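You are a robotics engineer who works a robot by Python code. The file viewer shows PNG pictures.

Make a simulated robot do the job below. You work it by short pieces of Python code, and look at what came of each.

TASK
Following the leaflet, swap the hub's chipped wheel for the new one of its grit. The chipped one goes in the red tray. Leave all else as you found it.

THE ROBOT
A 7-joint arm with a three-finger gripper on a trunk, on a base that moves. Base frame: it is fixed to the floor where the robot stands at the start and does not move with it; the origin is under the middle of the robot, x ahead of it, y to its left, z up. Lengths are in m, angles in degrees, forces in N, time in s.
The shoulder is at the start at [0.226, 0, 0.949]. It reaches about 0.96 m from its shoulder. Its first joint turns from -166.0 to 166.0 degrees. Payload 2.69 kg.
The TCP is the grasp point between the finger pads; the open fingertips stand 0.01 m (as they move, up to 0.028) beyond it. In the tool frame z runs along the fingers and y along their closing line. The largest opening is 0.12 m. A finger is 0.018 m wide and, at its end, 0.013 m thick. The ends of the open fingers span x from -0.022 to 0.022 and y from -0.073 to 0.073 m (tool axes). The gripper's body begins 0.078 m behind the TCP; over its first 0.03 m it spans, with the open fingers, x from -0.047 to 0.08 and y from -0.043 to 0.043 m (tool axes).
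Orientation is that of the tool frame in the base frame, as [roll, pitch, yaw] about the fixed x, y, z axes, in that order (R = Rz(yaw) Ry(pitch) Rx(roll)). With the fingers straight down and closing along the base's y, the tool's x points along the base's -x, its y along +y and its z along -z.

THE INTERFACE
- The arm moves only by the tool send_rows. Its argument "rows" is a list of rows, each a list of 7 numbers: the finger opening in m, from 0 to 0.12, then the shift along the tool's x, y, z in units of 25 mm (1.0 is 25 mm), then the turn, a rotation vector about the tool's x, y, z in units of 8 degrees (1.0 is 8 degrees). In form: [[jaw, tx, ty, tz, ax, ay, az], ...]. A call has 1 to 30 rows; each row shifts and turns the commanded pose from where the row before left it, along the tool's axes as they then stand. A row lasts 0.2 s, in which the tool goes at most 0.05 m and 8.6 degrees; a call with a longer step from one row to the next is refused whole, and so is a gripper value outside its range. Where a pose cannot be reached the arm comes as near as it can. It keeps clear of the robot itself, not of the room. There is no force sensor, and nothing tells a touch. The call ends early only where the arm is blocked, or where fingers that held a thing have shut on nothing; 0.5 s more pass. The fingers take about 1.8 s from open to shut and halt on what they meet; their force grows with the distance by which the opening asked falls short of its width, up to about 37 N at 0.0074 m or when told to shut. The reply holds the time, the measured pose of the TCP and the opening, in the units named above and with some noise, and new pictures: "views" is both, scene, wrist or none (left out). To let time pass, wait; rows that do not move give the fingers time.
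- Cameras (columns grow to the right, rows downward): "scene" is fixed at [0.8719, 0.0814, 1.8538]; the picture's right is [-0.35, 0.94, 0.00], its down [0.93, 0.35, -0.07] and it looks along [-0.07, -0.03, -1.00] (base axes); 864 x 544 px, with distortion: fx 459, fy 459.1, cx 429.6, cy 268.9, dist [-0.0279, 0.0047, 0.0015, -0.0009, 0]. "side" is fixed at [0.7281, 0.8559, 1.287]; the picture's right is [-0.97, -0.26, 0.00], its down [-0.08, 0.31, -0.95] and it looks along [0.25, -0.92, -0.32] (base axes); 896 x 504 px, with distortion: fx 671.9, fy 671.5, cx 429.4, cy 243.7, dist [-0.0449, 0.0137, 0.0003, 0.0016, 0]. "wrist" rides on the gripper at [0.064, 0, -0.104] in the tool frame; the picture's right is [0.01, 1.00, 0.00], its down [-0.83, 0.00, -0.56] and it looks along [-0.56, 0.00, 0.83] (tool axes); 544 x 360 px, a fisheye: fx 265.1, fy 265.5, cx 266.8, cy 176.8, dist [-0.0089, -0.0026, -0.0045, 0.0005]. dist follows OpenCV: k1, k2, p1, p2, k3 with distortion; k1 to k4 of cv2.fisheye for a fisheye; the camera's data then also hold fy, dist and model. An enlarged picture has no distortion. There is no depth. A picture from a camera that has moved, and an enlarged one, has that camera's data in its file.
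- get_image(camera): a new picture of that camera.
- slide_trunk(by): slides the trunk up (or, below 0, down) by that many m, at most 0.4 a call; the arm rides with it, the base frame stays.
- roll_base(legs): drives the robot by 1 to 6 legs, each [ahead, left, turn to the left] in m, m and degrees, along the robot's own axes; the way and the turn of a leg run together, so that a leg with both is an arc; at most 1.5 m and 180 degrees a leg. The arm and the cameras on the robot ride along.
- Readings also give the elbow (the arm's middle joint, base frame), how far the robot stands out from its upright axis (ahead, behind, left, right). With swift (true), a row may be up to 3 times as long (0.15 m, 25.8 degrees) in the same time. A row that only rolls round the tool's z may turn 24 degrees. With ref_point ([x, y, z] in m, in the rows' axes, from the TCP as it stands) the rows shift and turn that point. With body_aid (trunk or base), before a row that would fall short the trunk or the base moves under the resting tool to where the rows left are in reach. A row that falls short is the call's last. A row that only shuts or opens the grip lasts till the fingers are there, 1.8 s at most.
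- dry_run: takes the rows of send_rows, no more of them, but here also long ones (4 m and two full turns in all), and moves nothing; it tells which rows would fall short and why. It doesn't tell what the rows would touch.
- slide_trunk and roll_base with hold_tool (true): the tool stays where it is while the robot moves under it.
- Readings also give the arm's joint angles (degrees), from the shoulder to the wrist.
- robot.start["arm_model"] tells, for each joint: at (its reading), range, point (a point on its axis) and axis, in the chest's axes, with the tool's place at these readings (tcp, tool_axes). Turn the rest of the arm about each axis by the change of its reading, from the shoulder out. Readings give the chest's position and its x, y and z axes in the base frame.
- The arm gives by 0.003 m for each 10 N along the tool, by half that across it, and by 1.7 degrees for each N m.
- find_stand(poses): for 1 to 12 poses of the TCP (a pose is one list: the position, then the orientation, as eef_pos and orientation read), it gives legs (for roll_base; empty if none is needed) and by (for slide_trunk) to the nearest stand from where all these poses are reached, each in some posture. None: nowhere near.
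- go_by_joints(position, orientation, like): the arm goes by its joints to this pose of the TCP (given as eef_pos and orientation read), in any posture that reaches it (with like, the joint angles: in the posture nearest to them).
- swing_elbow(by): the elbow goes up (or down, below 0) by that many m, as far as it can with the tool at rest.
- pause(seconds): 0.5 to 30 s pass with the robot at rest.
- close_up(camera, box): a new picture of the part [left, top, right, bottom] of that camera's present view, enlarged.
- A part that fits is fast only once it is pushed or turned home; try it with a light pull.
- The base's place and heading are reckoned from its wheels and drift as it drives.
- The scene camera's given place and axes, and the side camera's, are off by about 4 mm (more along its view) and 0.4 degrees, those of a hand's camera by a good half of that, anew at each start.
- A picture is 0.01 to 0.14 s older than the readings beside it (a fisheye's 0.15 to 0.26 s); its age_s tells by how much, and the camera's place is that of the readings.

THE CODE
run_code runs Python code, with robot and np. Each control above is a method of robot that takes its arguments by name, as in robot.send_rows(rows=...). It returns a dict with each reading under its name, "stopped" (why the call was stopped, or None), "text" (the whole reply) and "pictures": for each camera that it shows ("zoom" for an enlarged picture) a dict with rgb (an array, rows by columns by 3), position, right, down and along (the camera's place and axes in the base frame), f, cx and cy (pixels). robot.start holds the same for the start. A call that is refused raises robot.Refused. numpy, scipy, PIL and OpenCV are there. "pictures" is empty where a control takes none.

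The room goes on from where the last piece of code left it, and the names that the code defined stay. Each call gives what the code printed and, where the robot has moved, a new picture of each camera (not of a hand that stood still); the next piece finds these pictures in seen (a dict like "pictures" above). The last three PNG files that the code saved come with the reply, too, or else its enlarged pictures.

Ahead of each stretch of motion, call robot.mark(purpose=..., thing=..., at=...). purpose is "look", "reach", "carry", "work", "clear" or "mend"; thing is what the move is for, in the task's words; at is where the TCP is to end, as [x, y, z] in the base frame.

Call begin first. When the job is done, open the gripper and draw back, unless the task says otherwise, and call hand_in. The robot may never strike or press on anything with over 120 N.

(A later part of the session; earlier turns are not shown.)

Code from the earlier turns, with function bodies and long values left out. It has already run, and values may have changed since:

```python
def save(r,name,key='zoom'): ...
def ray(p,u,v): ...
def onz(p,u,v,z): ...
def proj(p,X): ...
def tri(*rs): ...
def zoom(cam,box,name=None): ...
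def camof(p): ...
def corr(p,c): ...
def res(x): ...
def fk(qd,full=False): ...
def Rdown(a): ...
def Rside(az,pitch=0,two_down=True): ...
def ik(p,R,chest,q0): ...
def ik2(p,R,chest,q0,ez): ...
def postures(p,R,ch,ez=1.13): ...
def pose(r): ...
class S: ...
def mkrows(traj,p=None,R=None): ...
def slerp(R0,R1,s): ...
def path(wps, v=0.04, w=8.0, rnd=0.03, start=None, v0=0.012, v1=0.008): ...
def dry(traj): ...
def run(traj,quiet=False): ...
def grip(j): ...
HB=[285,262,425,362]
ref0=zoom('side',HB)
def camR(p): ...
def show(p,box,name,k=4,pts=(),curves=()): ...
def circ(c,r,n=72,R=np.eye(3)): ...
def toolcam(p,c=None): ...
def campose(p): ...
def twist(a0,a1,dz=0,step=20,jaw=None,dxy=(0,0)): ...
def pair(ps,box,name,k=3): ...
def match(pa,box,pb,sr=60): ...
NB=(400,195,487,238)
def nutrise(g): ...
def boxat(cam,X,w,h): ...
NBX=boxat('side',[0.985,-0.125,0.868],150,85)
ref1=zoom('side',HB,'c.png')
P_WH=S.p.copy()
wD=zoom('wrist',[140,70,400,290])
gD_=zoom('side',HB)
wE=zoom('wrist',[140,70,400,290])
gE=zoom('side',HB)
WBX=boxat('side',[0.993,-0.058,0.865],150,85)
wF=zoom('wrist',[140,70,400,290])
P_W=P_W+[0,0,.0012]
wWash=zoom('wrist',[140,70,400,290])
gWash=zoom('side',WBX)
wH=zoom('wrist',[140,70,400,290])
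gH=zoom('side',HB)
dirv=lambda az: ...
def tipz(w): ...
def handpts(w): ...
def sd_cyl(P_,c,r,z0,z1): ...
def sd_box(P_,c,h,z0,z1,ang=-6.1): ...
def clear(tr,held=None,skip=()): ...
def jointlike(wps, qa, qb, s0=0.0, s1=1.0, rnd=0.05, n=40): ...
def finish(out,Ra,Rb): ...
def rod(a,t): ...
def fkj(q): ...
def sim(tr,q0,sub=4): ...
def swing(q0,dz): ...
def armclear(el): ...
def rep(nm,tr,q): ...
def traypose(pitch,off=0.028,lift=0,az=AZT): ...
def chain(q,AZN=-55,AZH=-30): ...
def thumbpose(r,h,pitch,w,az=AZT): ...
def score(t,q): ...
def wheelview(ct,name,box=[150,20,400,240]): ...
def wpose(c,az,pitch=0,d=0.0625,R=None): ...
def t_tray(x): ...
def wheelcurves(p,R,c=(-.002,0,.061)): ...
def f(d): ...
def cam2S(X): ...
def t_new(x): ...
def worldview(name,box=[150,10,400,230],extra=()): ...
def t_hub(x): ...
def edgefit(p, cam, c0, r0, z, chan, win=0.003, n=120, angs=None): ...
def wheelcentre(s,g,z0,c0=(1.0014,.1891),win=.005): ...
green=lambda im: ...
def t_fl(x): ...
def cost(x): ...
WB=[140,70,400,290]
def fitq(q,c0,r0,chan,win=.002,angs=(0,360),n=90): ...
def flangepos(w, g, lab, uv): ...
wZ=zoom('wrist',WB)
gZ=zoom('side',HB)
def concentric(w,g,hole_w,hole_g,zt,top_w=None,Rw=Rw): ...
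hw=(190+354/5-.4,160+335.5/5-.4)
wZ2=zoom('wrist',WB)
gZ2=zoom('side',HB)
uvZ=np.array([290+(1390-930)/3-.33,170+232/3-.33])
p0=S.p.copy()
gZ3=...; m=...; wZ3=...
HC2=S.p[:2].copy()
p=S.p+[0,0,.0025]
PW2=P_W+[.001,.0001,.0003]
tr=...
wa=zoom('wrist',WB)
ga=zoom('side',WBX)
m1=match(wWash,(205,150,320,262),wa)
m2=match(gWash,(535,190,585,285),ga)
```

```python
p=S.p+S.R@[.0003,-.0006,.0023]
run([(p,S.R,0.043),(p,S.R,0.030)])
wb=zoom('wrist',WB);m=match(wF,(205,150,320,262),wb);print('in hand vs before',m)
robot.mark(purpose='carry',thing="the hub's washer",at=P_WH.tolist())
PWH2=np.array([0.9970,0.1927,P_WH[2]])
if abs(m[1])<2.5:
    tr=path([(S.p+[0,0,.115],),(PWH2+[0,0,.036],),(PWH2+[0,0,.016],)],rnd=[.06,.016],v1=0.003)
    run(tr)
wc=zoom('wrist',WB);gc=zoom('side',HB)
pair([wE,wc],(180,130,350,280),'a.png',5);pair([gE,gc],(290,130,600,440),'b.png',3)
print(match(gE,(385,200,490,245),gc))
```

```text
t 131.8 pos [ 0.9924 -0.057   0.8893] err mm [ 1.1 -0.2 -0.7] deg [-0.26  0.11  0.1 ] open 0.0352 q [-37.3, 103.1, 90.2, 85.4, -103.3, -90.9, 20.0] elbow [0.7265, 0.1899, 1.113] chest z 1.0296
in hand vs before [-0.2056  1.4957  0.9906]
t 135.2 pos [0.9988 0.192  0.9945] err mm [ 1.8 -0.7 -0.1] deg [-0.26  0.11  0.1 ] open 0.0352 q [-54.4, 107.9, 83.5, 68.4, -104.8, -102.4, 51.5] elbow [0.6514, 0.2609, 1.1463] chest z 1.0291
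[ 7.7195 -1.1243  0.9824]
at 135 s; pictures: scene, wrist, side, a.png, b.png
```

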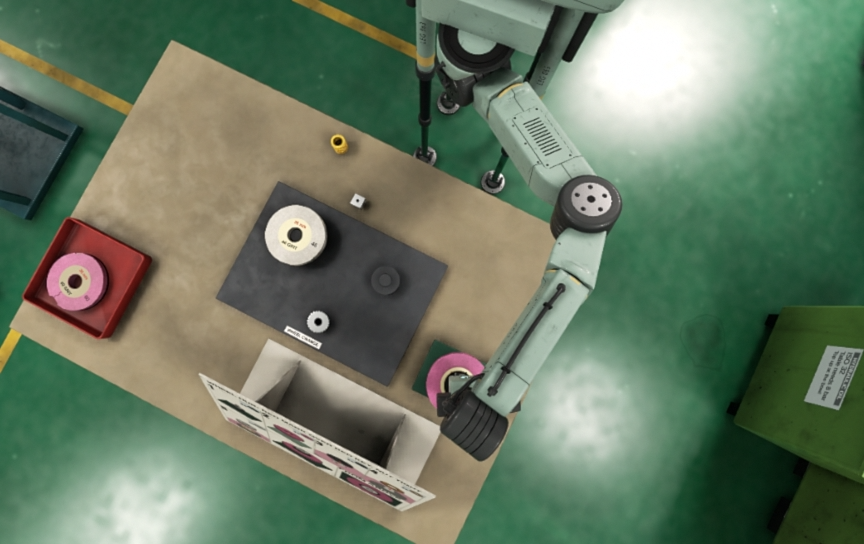

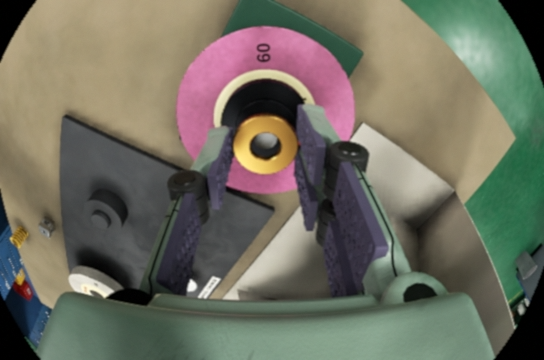

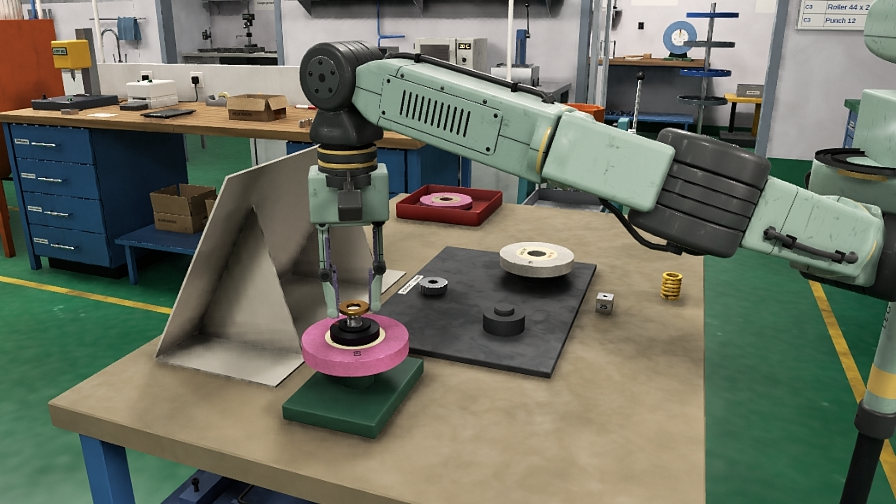

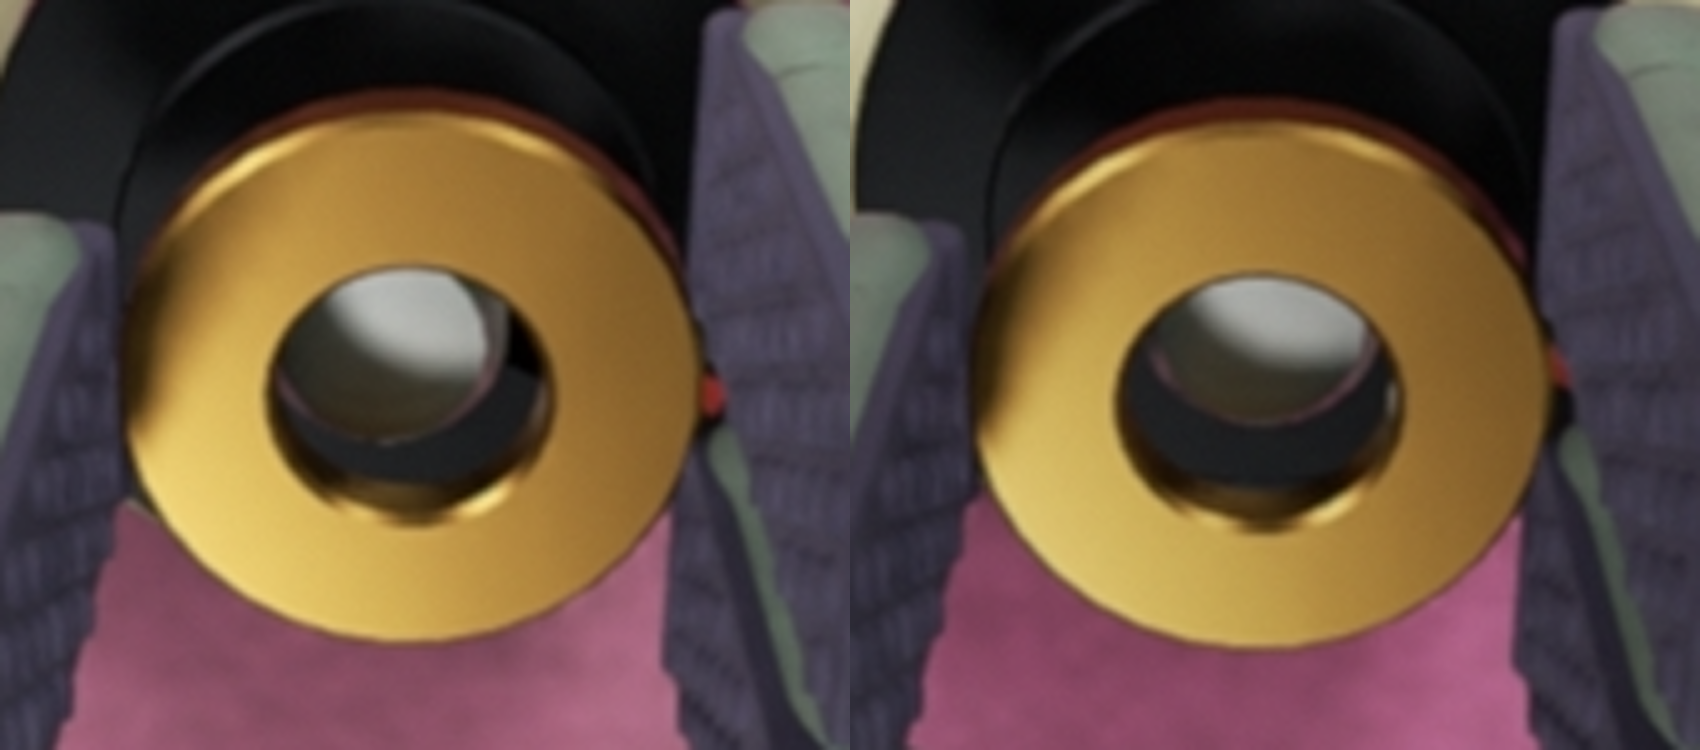

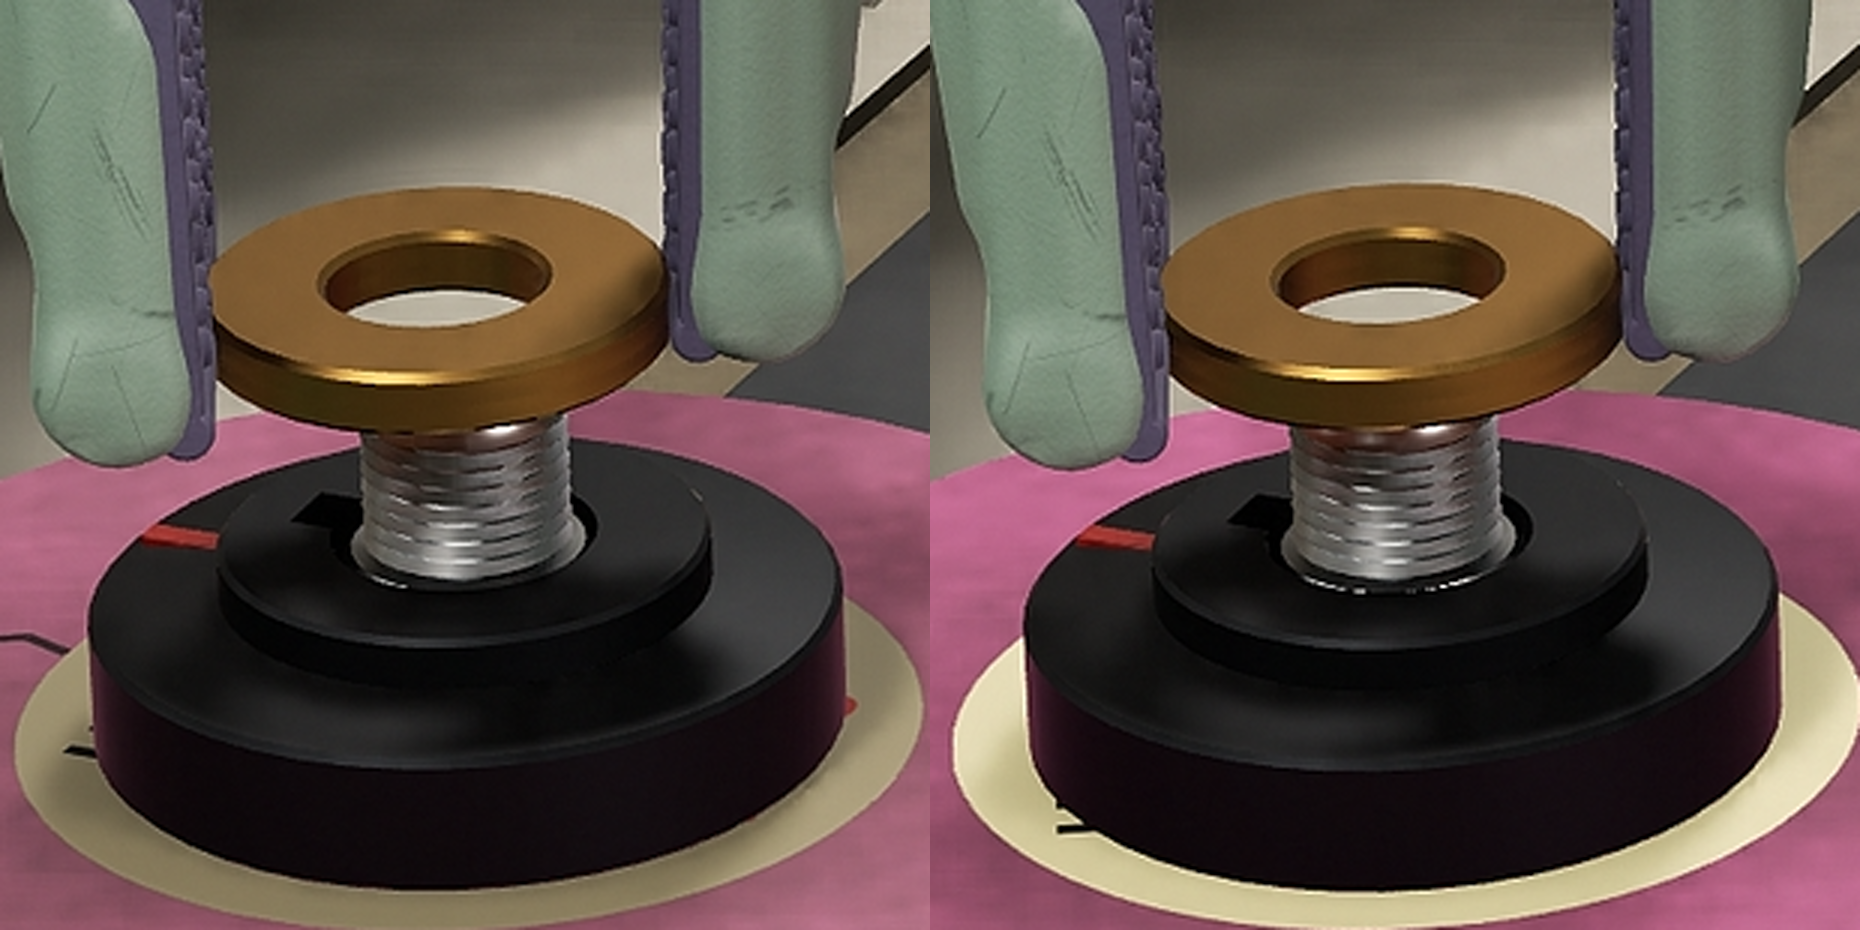

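```python
hwW=(180+410/5-.4,130+404/5-.4);uvW=np.array([290+(1388-930)/3-.33,130+274/3-.33])
concentric(wc,gc,hwW,uvW,.0228,top_w=(180+416/5-.4,130+321/5-.4))
concentric(wD,gD_,(180+411/5-.4,130+397/5-.4),(290+456/3-.33,130+479/3-.33),.0232)
q=toolcam(wc)
show(wc,(220,170,300,250),'a.png',10,curves=[proj(q,circ(onz(q,180+416/5-.4,130+321/5-.4,.0228+.009),.0066))])
```

```text
top z 0.9662 offset from axis, tool x,y (mm) [-1.73 -0.35] side y 0.18 in hand [-0.0002  0.0005  0.0228]
top z 0.9495 offset from axis, tool x,y (mm) [-0.43  0.85] side y 1.02 in hand [0.0001 0.0005 0.0232]
at 135 s; pictures: a.png
```

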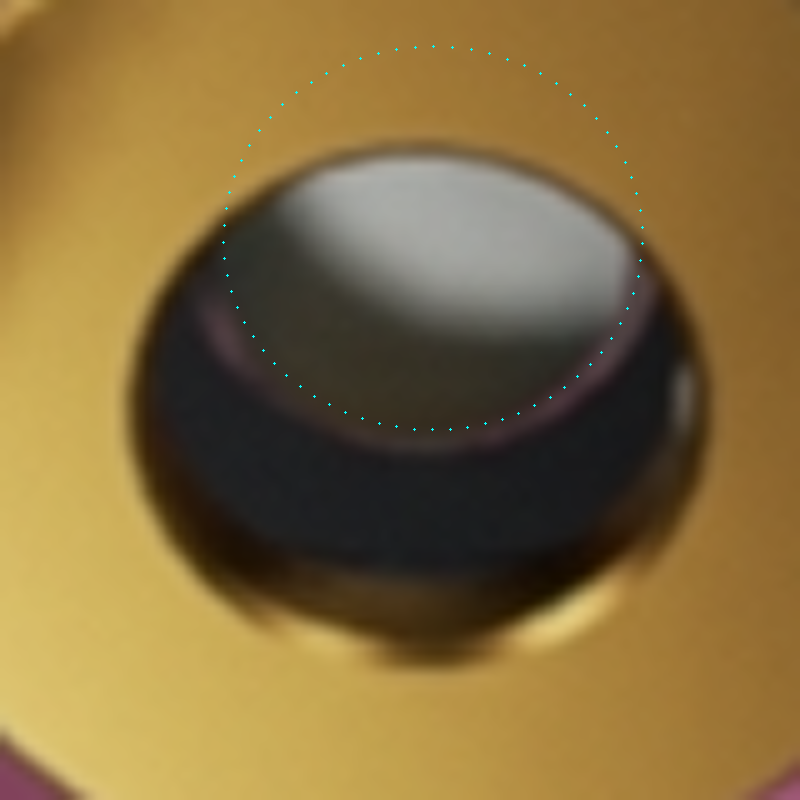

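```python
p=S.p+S.R@[.0014,0,0]
run([(p+[0,0,-.0015],S.R,S.jaw),(p+[0,0,-.004],S.R,S.jaw)])
wd=zoom('wrist',WB);gd=zoom('side',HB);m=match(gc,(365,215,520,262),gd);print(m)
concentric(wd,gd,hwW,uvW+m[:2],.0228)
pair([wc,wd],(220,170,300,250),'a.png',8);pair([gc,gd],(290,130,600,440),'b.png',2)
```

```text
t 136.0 pos [0.9975 0.1938 0.9897] err mm [ 1.  -0.2 -0.9] deg [-0.26  0.11  0.1 ] open 0.0352 q [-54.6, 107.5, 83.5, 68.7, -104.5, -102.2, 51.5] elbow [0.6529, 0.2603, 1.1405] chest z 1.0291
[-0.3673 18.0533  0.7873]
top z 0.9617 offset from axis, tool x,y (mm) [-1.66 -0.83] side y 0.45 in hand [-0.0002  0.0005  0.0228]
at 136 s; pictures: scene, wrist, side, a.png, b.png
```

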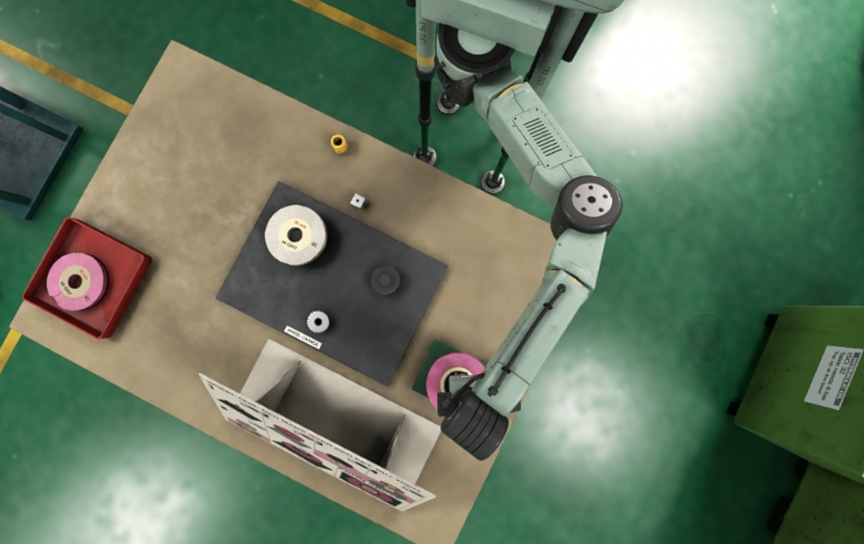

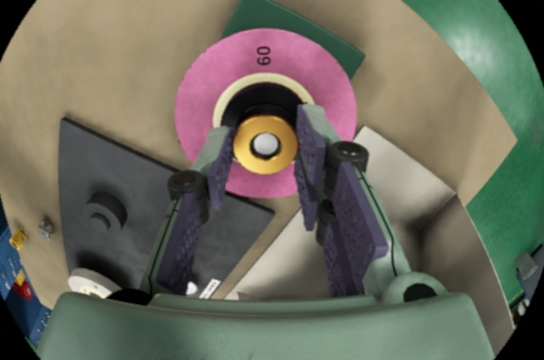

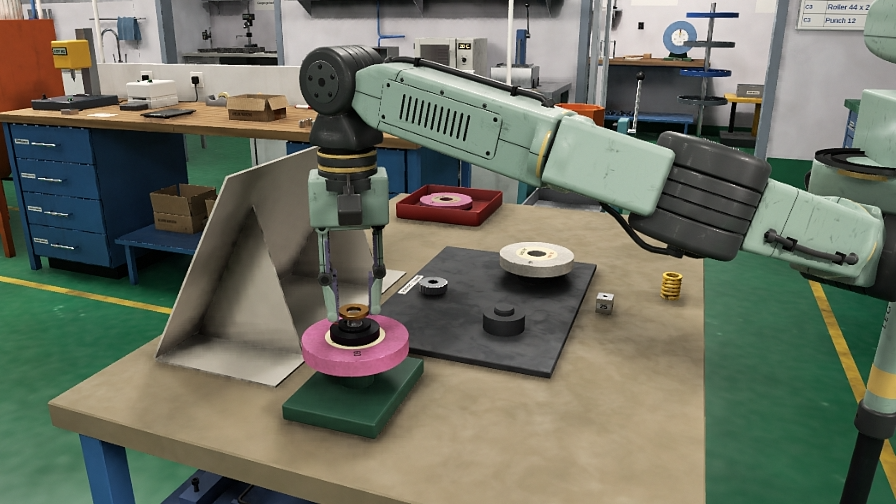

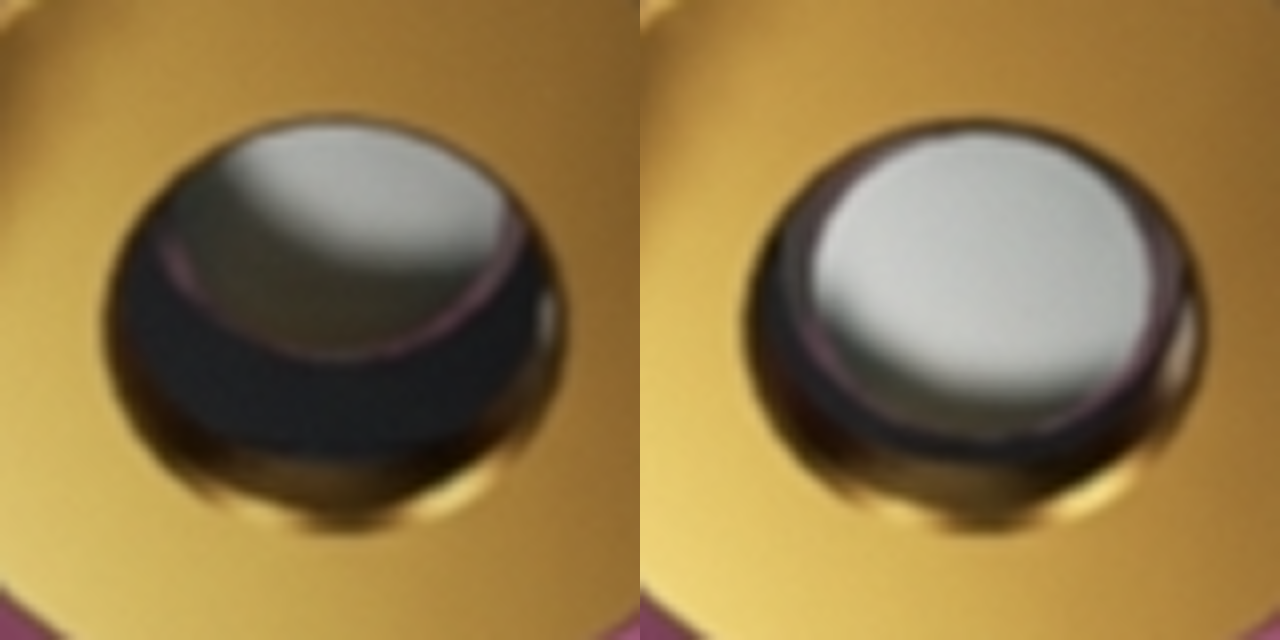

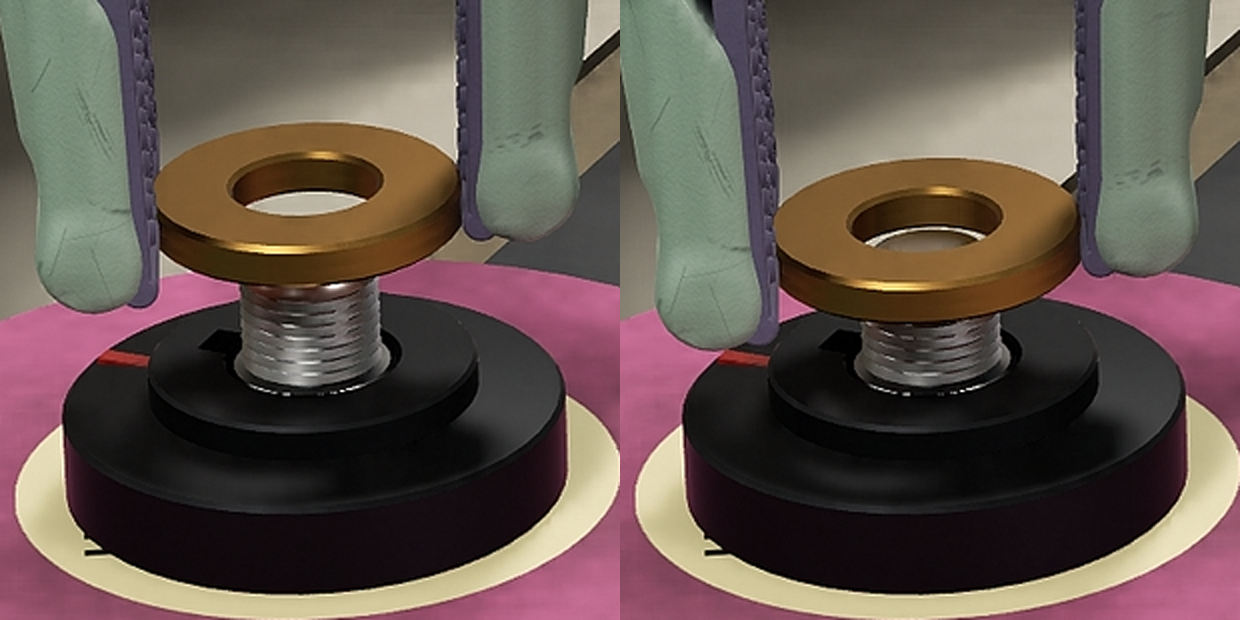

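```python
concentric(wd,gd,hwW,uvW+m[:2],.0228,top_w=(262.2,204.9))
run(path([(S.p+[0,0,-.0125],)],v=0.003,v0=.003,v1=.003))
we=zoom('wrist',WB);ge=zoom('side',HB)
pair([wD,we],(180,130,350,280),'a.png',4);pair([gD_,ge],(290,170,600,440),'b.png',3)
```

```text
top z 0.9626 offset from axis, tool x,y (mm) [ 0.3  -0.17] side y 0.45 in hand [-0.0002  0.0005  0.0228]
t 137.5 pos [0.9981 0.1931 0.9778] err mm [ 1.6 -0.9 -0.3] deg [-0.26  0.11  0.1 ] open 0.0352 q [-55.1, 107.2, 84.7, 70.1, -104.8, -100.6, 51.0] elbow [0.6479, 0.2628, 1.141] chest z 1.0288
at 137 s; pictures: scene, wrist, side, a.png, b.png
```

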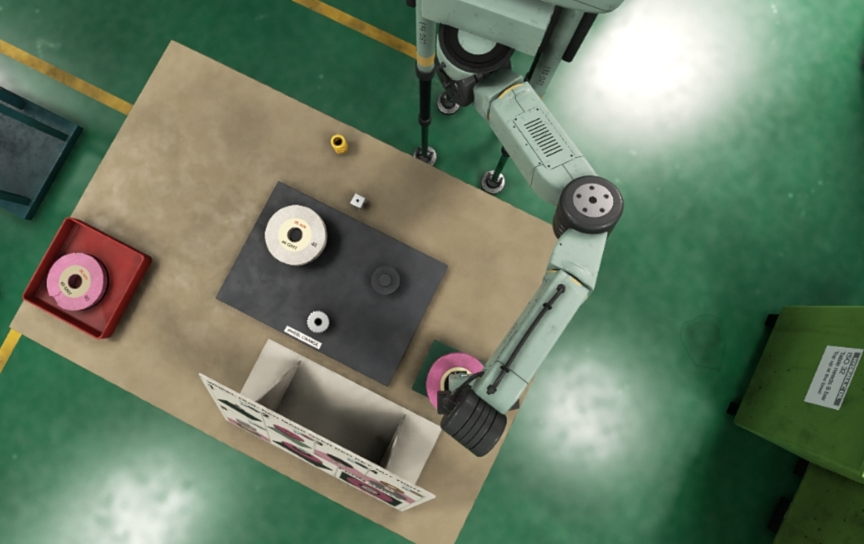

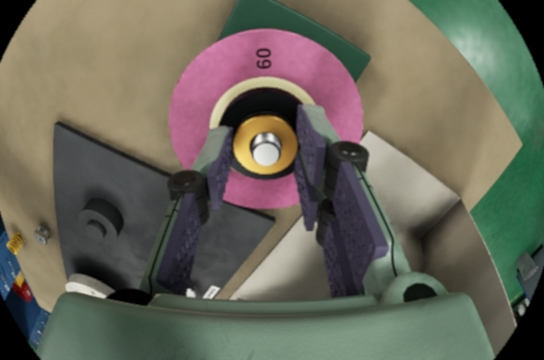

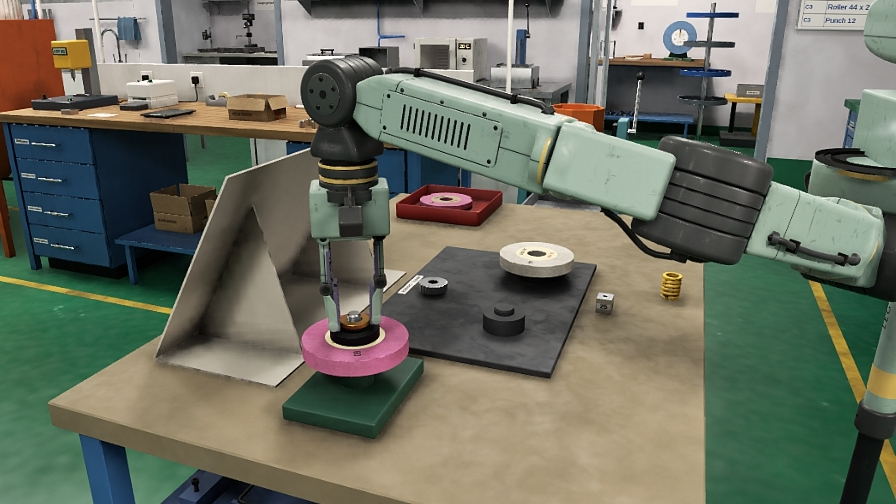

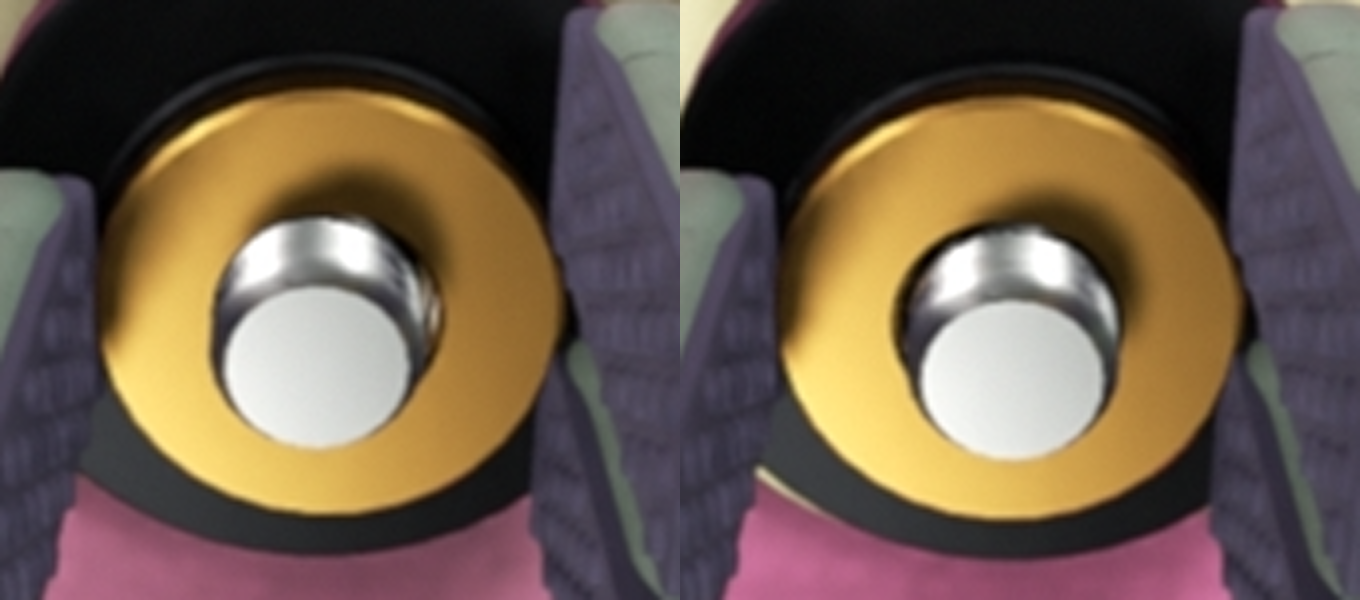

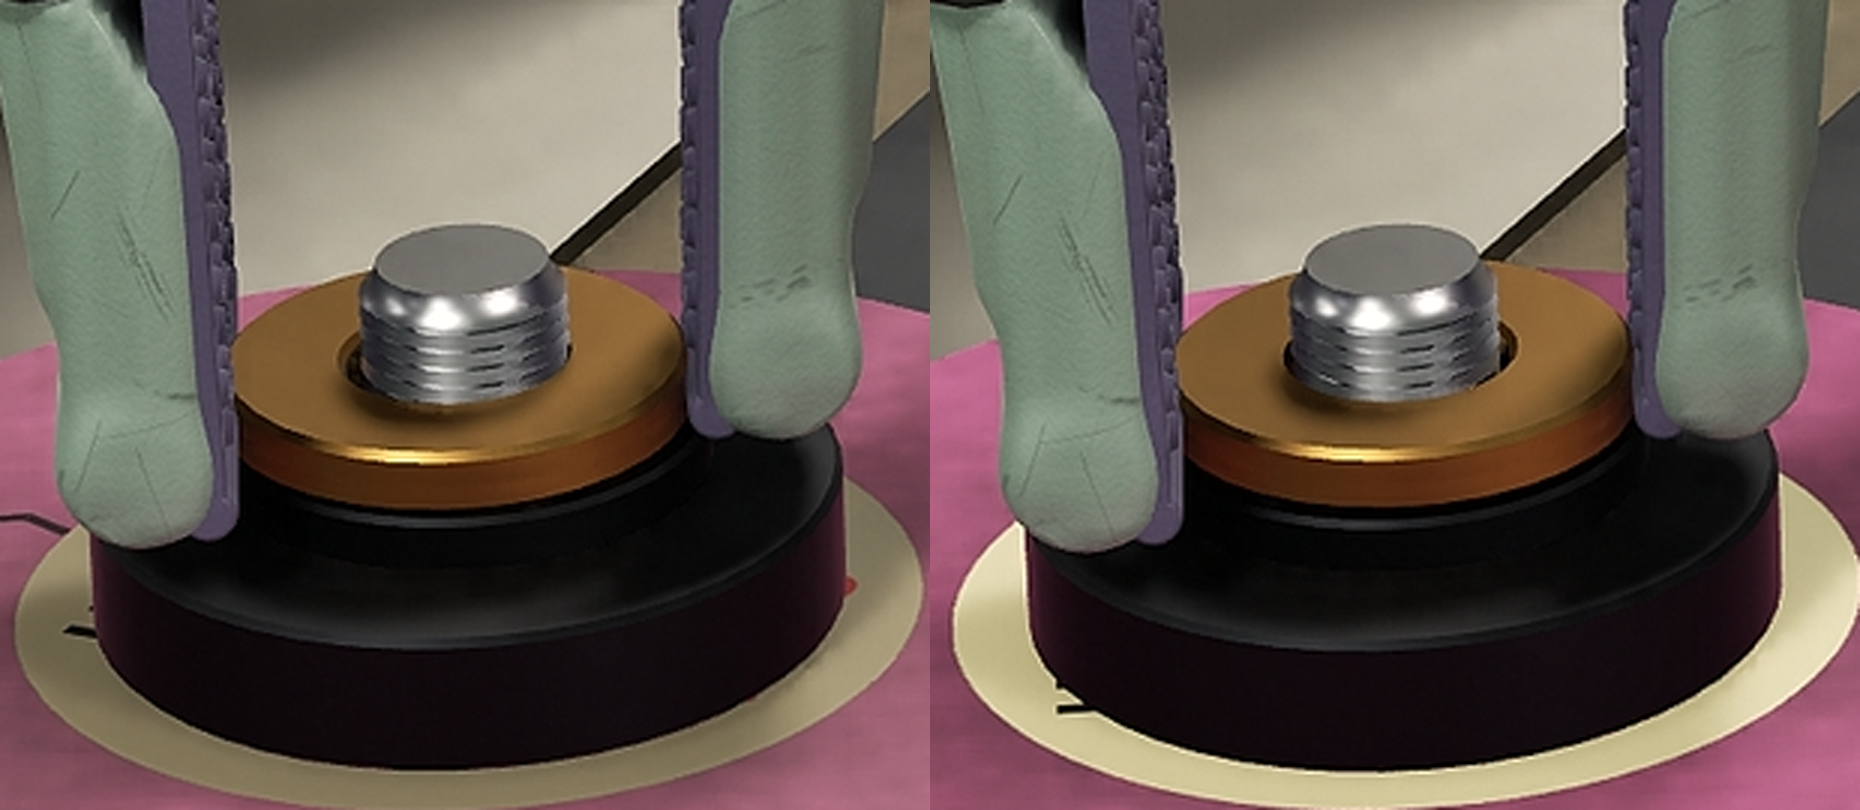

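```python
HC3=S.p[:2].copy();print(HC3)
robot.mark(purpose='clear',thing="the hub's washer",at=(S.p+[0,0,.04]).tolist())
grip(0.048)
PN2=np.array([0.9847,-0.1235,0.8895])
robot.mark(purpose='reach',thing="the hub's nut",at=PN2.tolist())
tr=path([(S.p+[0,0,.036],),([0.99,0.03,0.995],Rdown(520),.06),(PN2+[0,0,.055],Rdown(562),.06),(PN2+[0,0,.001],)],rnd=[.015,.06,.03],v1=0.003)
rep('n',tr,S.last['joint angles']);print(clear(tr));d=dry(tr);print(d)
if d.startswith('every'): run(tr)
wf=zoom('wrist',WB);gf=zoom('side',NBX);q=toolcam(wf);print(campose(wf)[0])
show(wf,(120,100,400,320),'a.png',3,curves=[proj(q,circ([0,0,.0135],.023)),proj(q,circ([0,0,.0135],.0088))])
pair([gf],(250,100,650,400),'b.png',2)
ref5=zoom('side',HB);pair([ref1,ref5],(290,220,600,450),'c.png',3)
```

```text
[0.9965 0.194 ]
t 138.2 pos [0.9981 0.1932 0.9776] err mm [ 1.6 -0.8 -0.5] deg [-0.26  0.11  0.1 ] open 0.0481 q [-55.1, 107.2, 84.7, 70.1, -104.8, -100.6, 51.0] elbow [0.6528, 0.2615, 1.1372] chest z 1.0288
   n 19 [ -30.  111.   99.   85. -112.  -83.  -74.] elbow [0.74 0.14 1.15] arm axis clear (0.088, 'leaflet', 18) limit 9.0 2 maxstep 11.0 min|j6| 83.0
{'table': (0.014, 18), 'mat': (0.005, 18), 'spindle': (0.009, 0), 'seat': (0.051, 0), 'parts': (-0.015, 18), 'leaflet': (0.032, 18), 'onhub': (0.031, 0)}
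every row is in reach
t 142.3 pos [ 0.9865 -0.1232  0.8904] err mm [ 1.8  0.3 -0.1] deg [-0.04  0.09 -0.3 ] open 0.0579 q [-30.0, 104.9, 92.0, 84.1, -105.1, -89.6, -75.3] elbow [0.7456, 0.1484, 1.1223] chest z 1.0276
[ 0.9869 -0.1233  0.89  ]
at 142 s; pictures: scene, wrist, side, a.png, b.png, c.png
```

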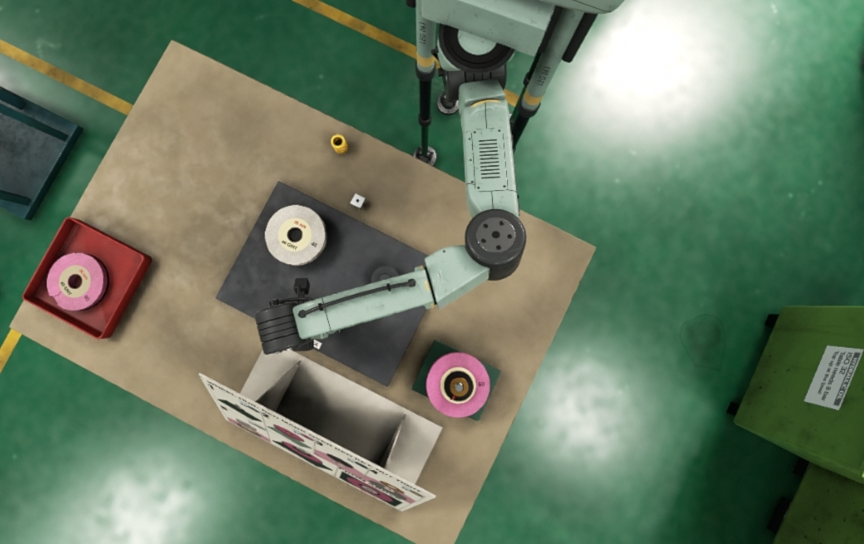

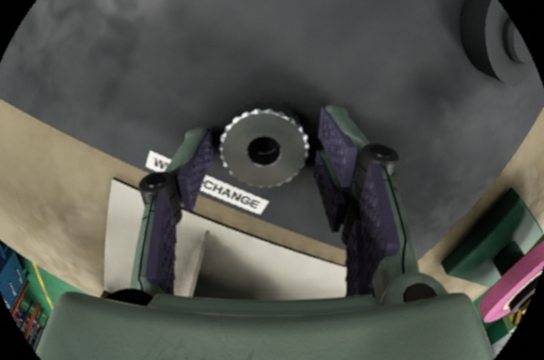

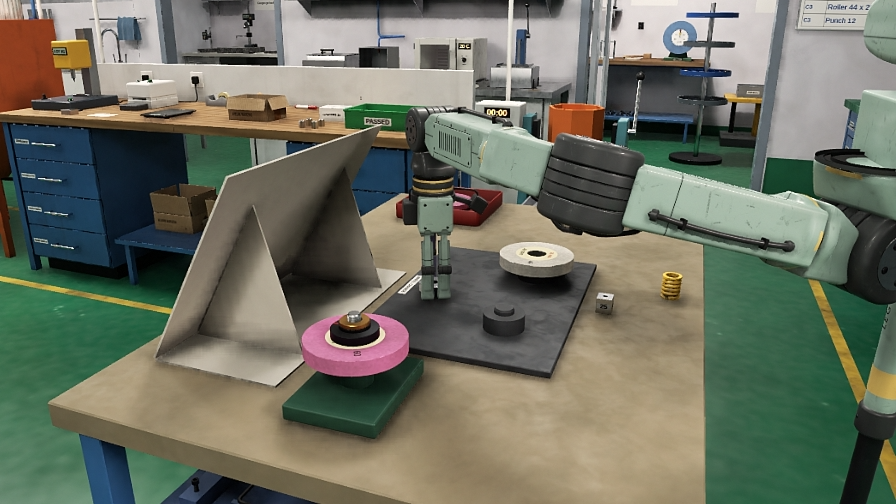

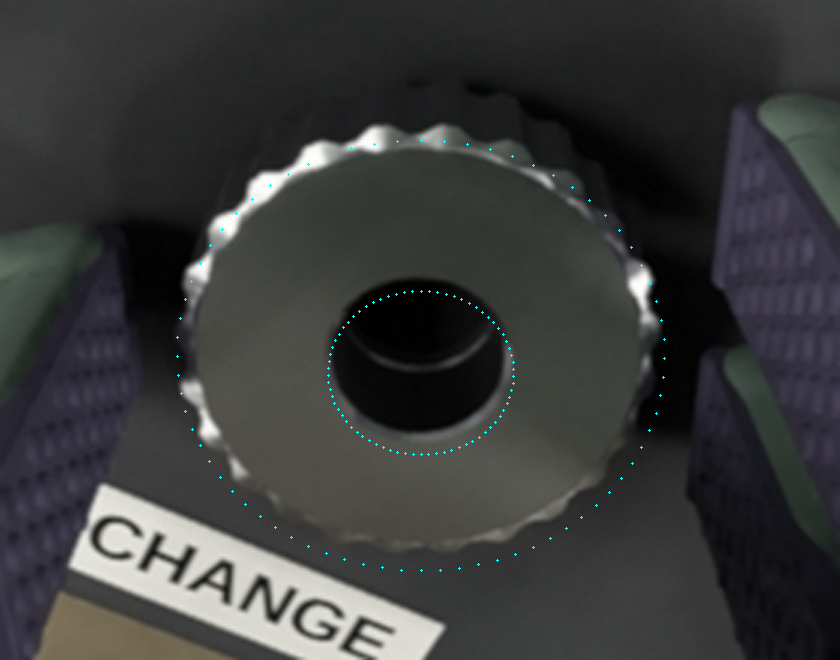

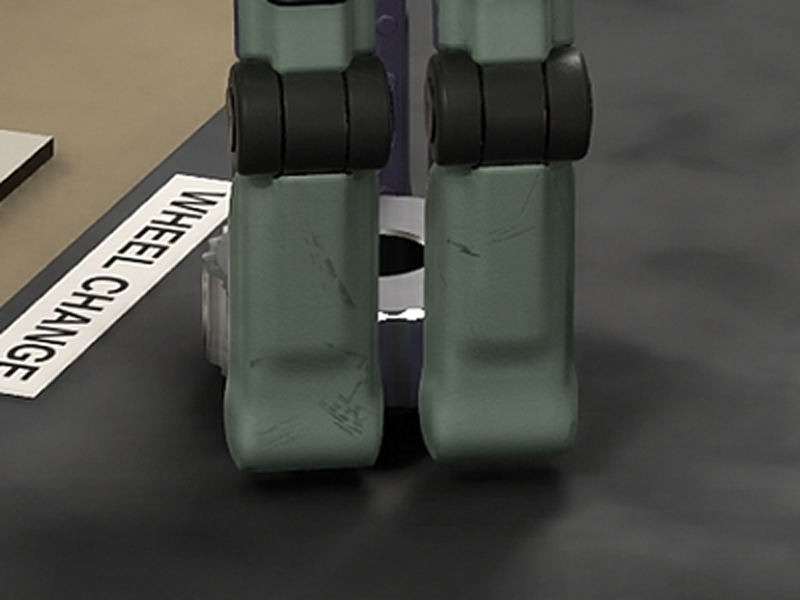

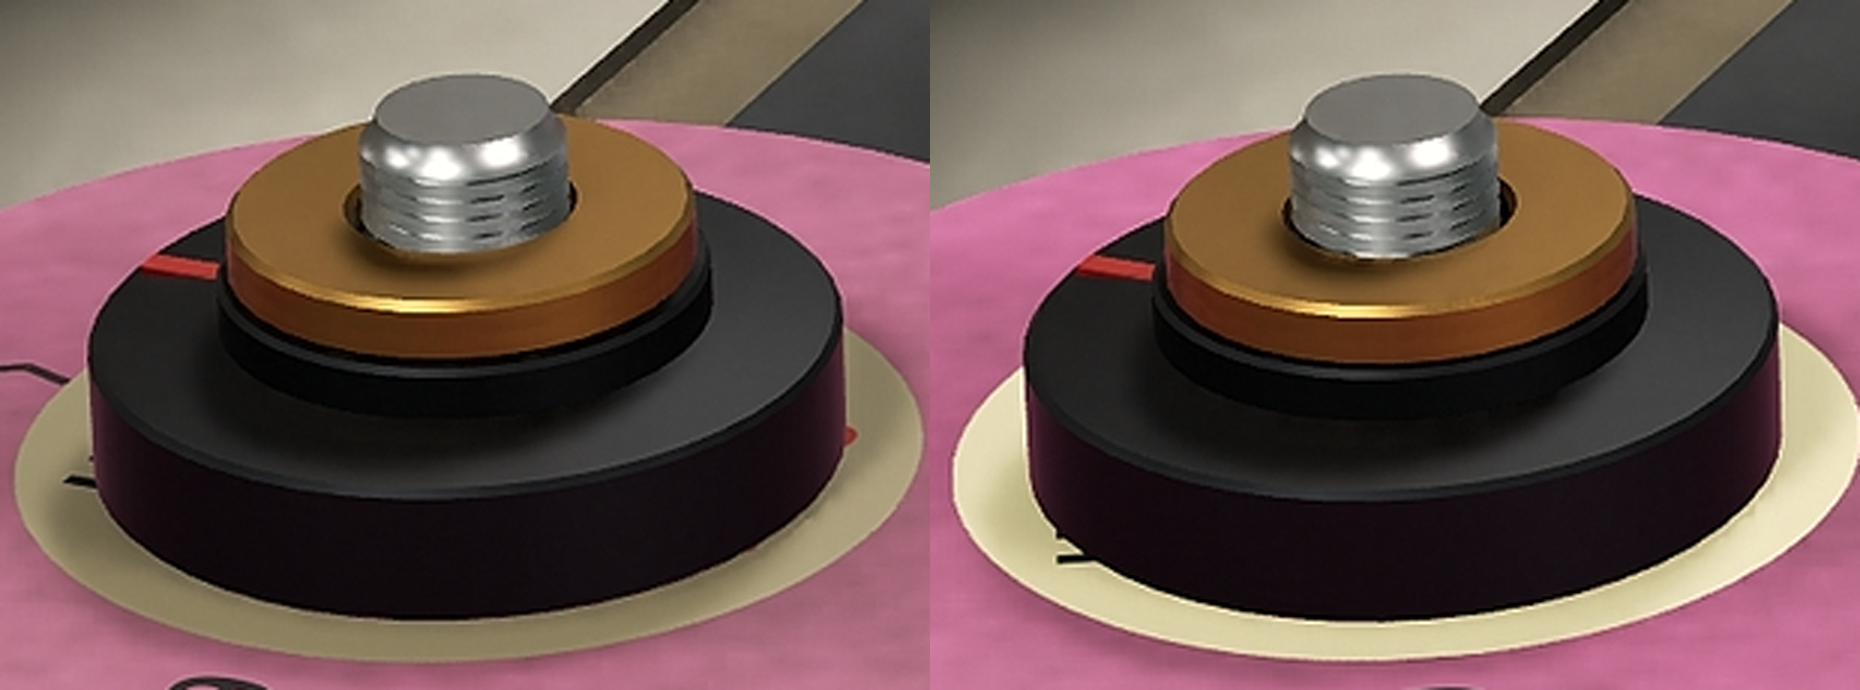

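```python
p=S.p+S.R@[.0003,0,.002]
run([(p,S.R,0.053),(p,S.R,0.036)]);PNG=S.p.copy()
wg=zoom('wrist',WB)
ZSEAT=PNG[2]+0.0948
PNH=np.array([0.9972,0.1932,ZSEAT+0.012])
robot.mark(purpose='carry',thing="the hub's nut",at=[0.9972,0.1932,float(ZSEAT+0.006)])
tr=path([(S.p+[0,0,.04],),(S.p+[0,0.04,.115],Rdown(580)),(PNH+[0,0,.022],Rdown(652)),(PNH,)],rnd=[.02,.05,.016],v1=0.003)
rep('n',tr,S.last['joint angles']);print(clear(tr));d=dry(tr);print(d)
if d.startswith('every'): run(tr)
wh=zoom('wrist',WB);gh=zoom('side',HB);print(campose(wh));NB2=NB
m=match(ref0,NB,gh,90);print(m,nutrise(gh))
pair([wg,wh],(140,40,390,310),'a.png',3);pair([ref0,gh],(290,100,600,440),'b.png',3)
```

```text
t 143.2 pos [ 0.9863 -0.125   0.8876] err mm [ 1.9 -1.4 -0.9] deg [-0.09 -0.04  0.1 ] open 0.0452 q [-29.9, 105.6, 93.1, 84.3, -105.9, -88.6, -75.9] elbow [0.7467, 0.1438, 1.1226] chest z 1.0279
   n 18 [ -55.  116.   95.   68. -116.  -95. -126.] elbow [0.64 0.25 1.18] arm axis clear (0.09, 'leaflet', 0) limit 6.0 2 maxstep 5.0 min|j6| 90.0
{'table': (0.024, 0), 'mat': (0.015, 0), 'spindle': (0.007, 17), 'seat': (0.053, 17), 'parts': (-0.004, 0), 'leaflet': (0.036, 0), 'onhub': (0.033, 17)}
every row is in reach
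t 147.2 pos [1.     0.1927 0.9949] err mm [ 2.8 -0.5 -0.4] deg [-0.  0. -0.] open 0.0452 q [-54.4, 112.6, 90.2, 67.9, -111.3, -98.1, -127.0] elbow [0.648, 0.2534, 1.1685] chest z 1.0295
(array([1.0003, 0.1931, 0.9964]), array([[ 0.3778, -0.9259, -0.0034],
       [-0.9259, -0.3778, -0.0015],
       [ 0.0001,  0.0037, -1.    ]]))
[ -7.2869 -50.3576   0.9266] (array([ 1.17, 12.74]), np.float64(0.93))
at 147 s; pictures: scene, wrist, side, a.png, b.png
```

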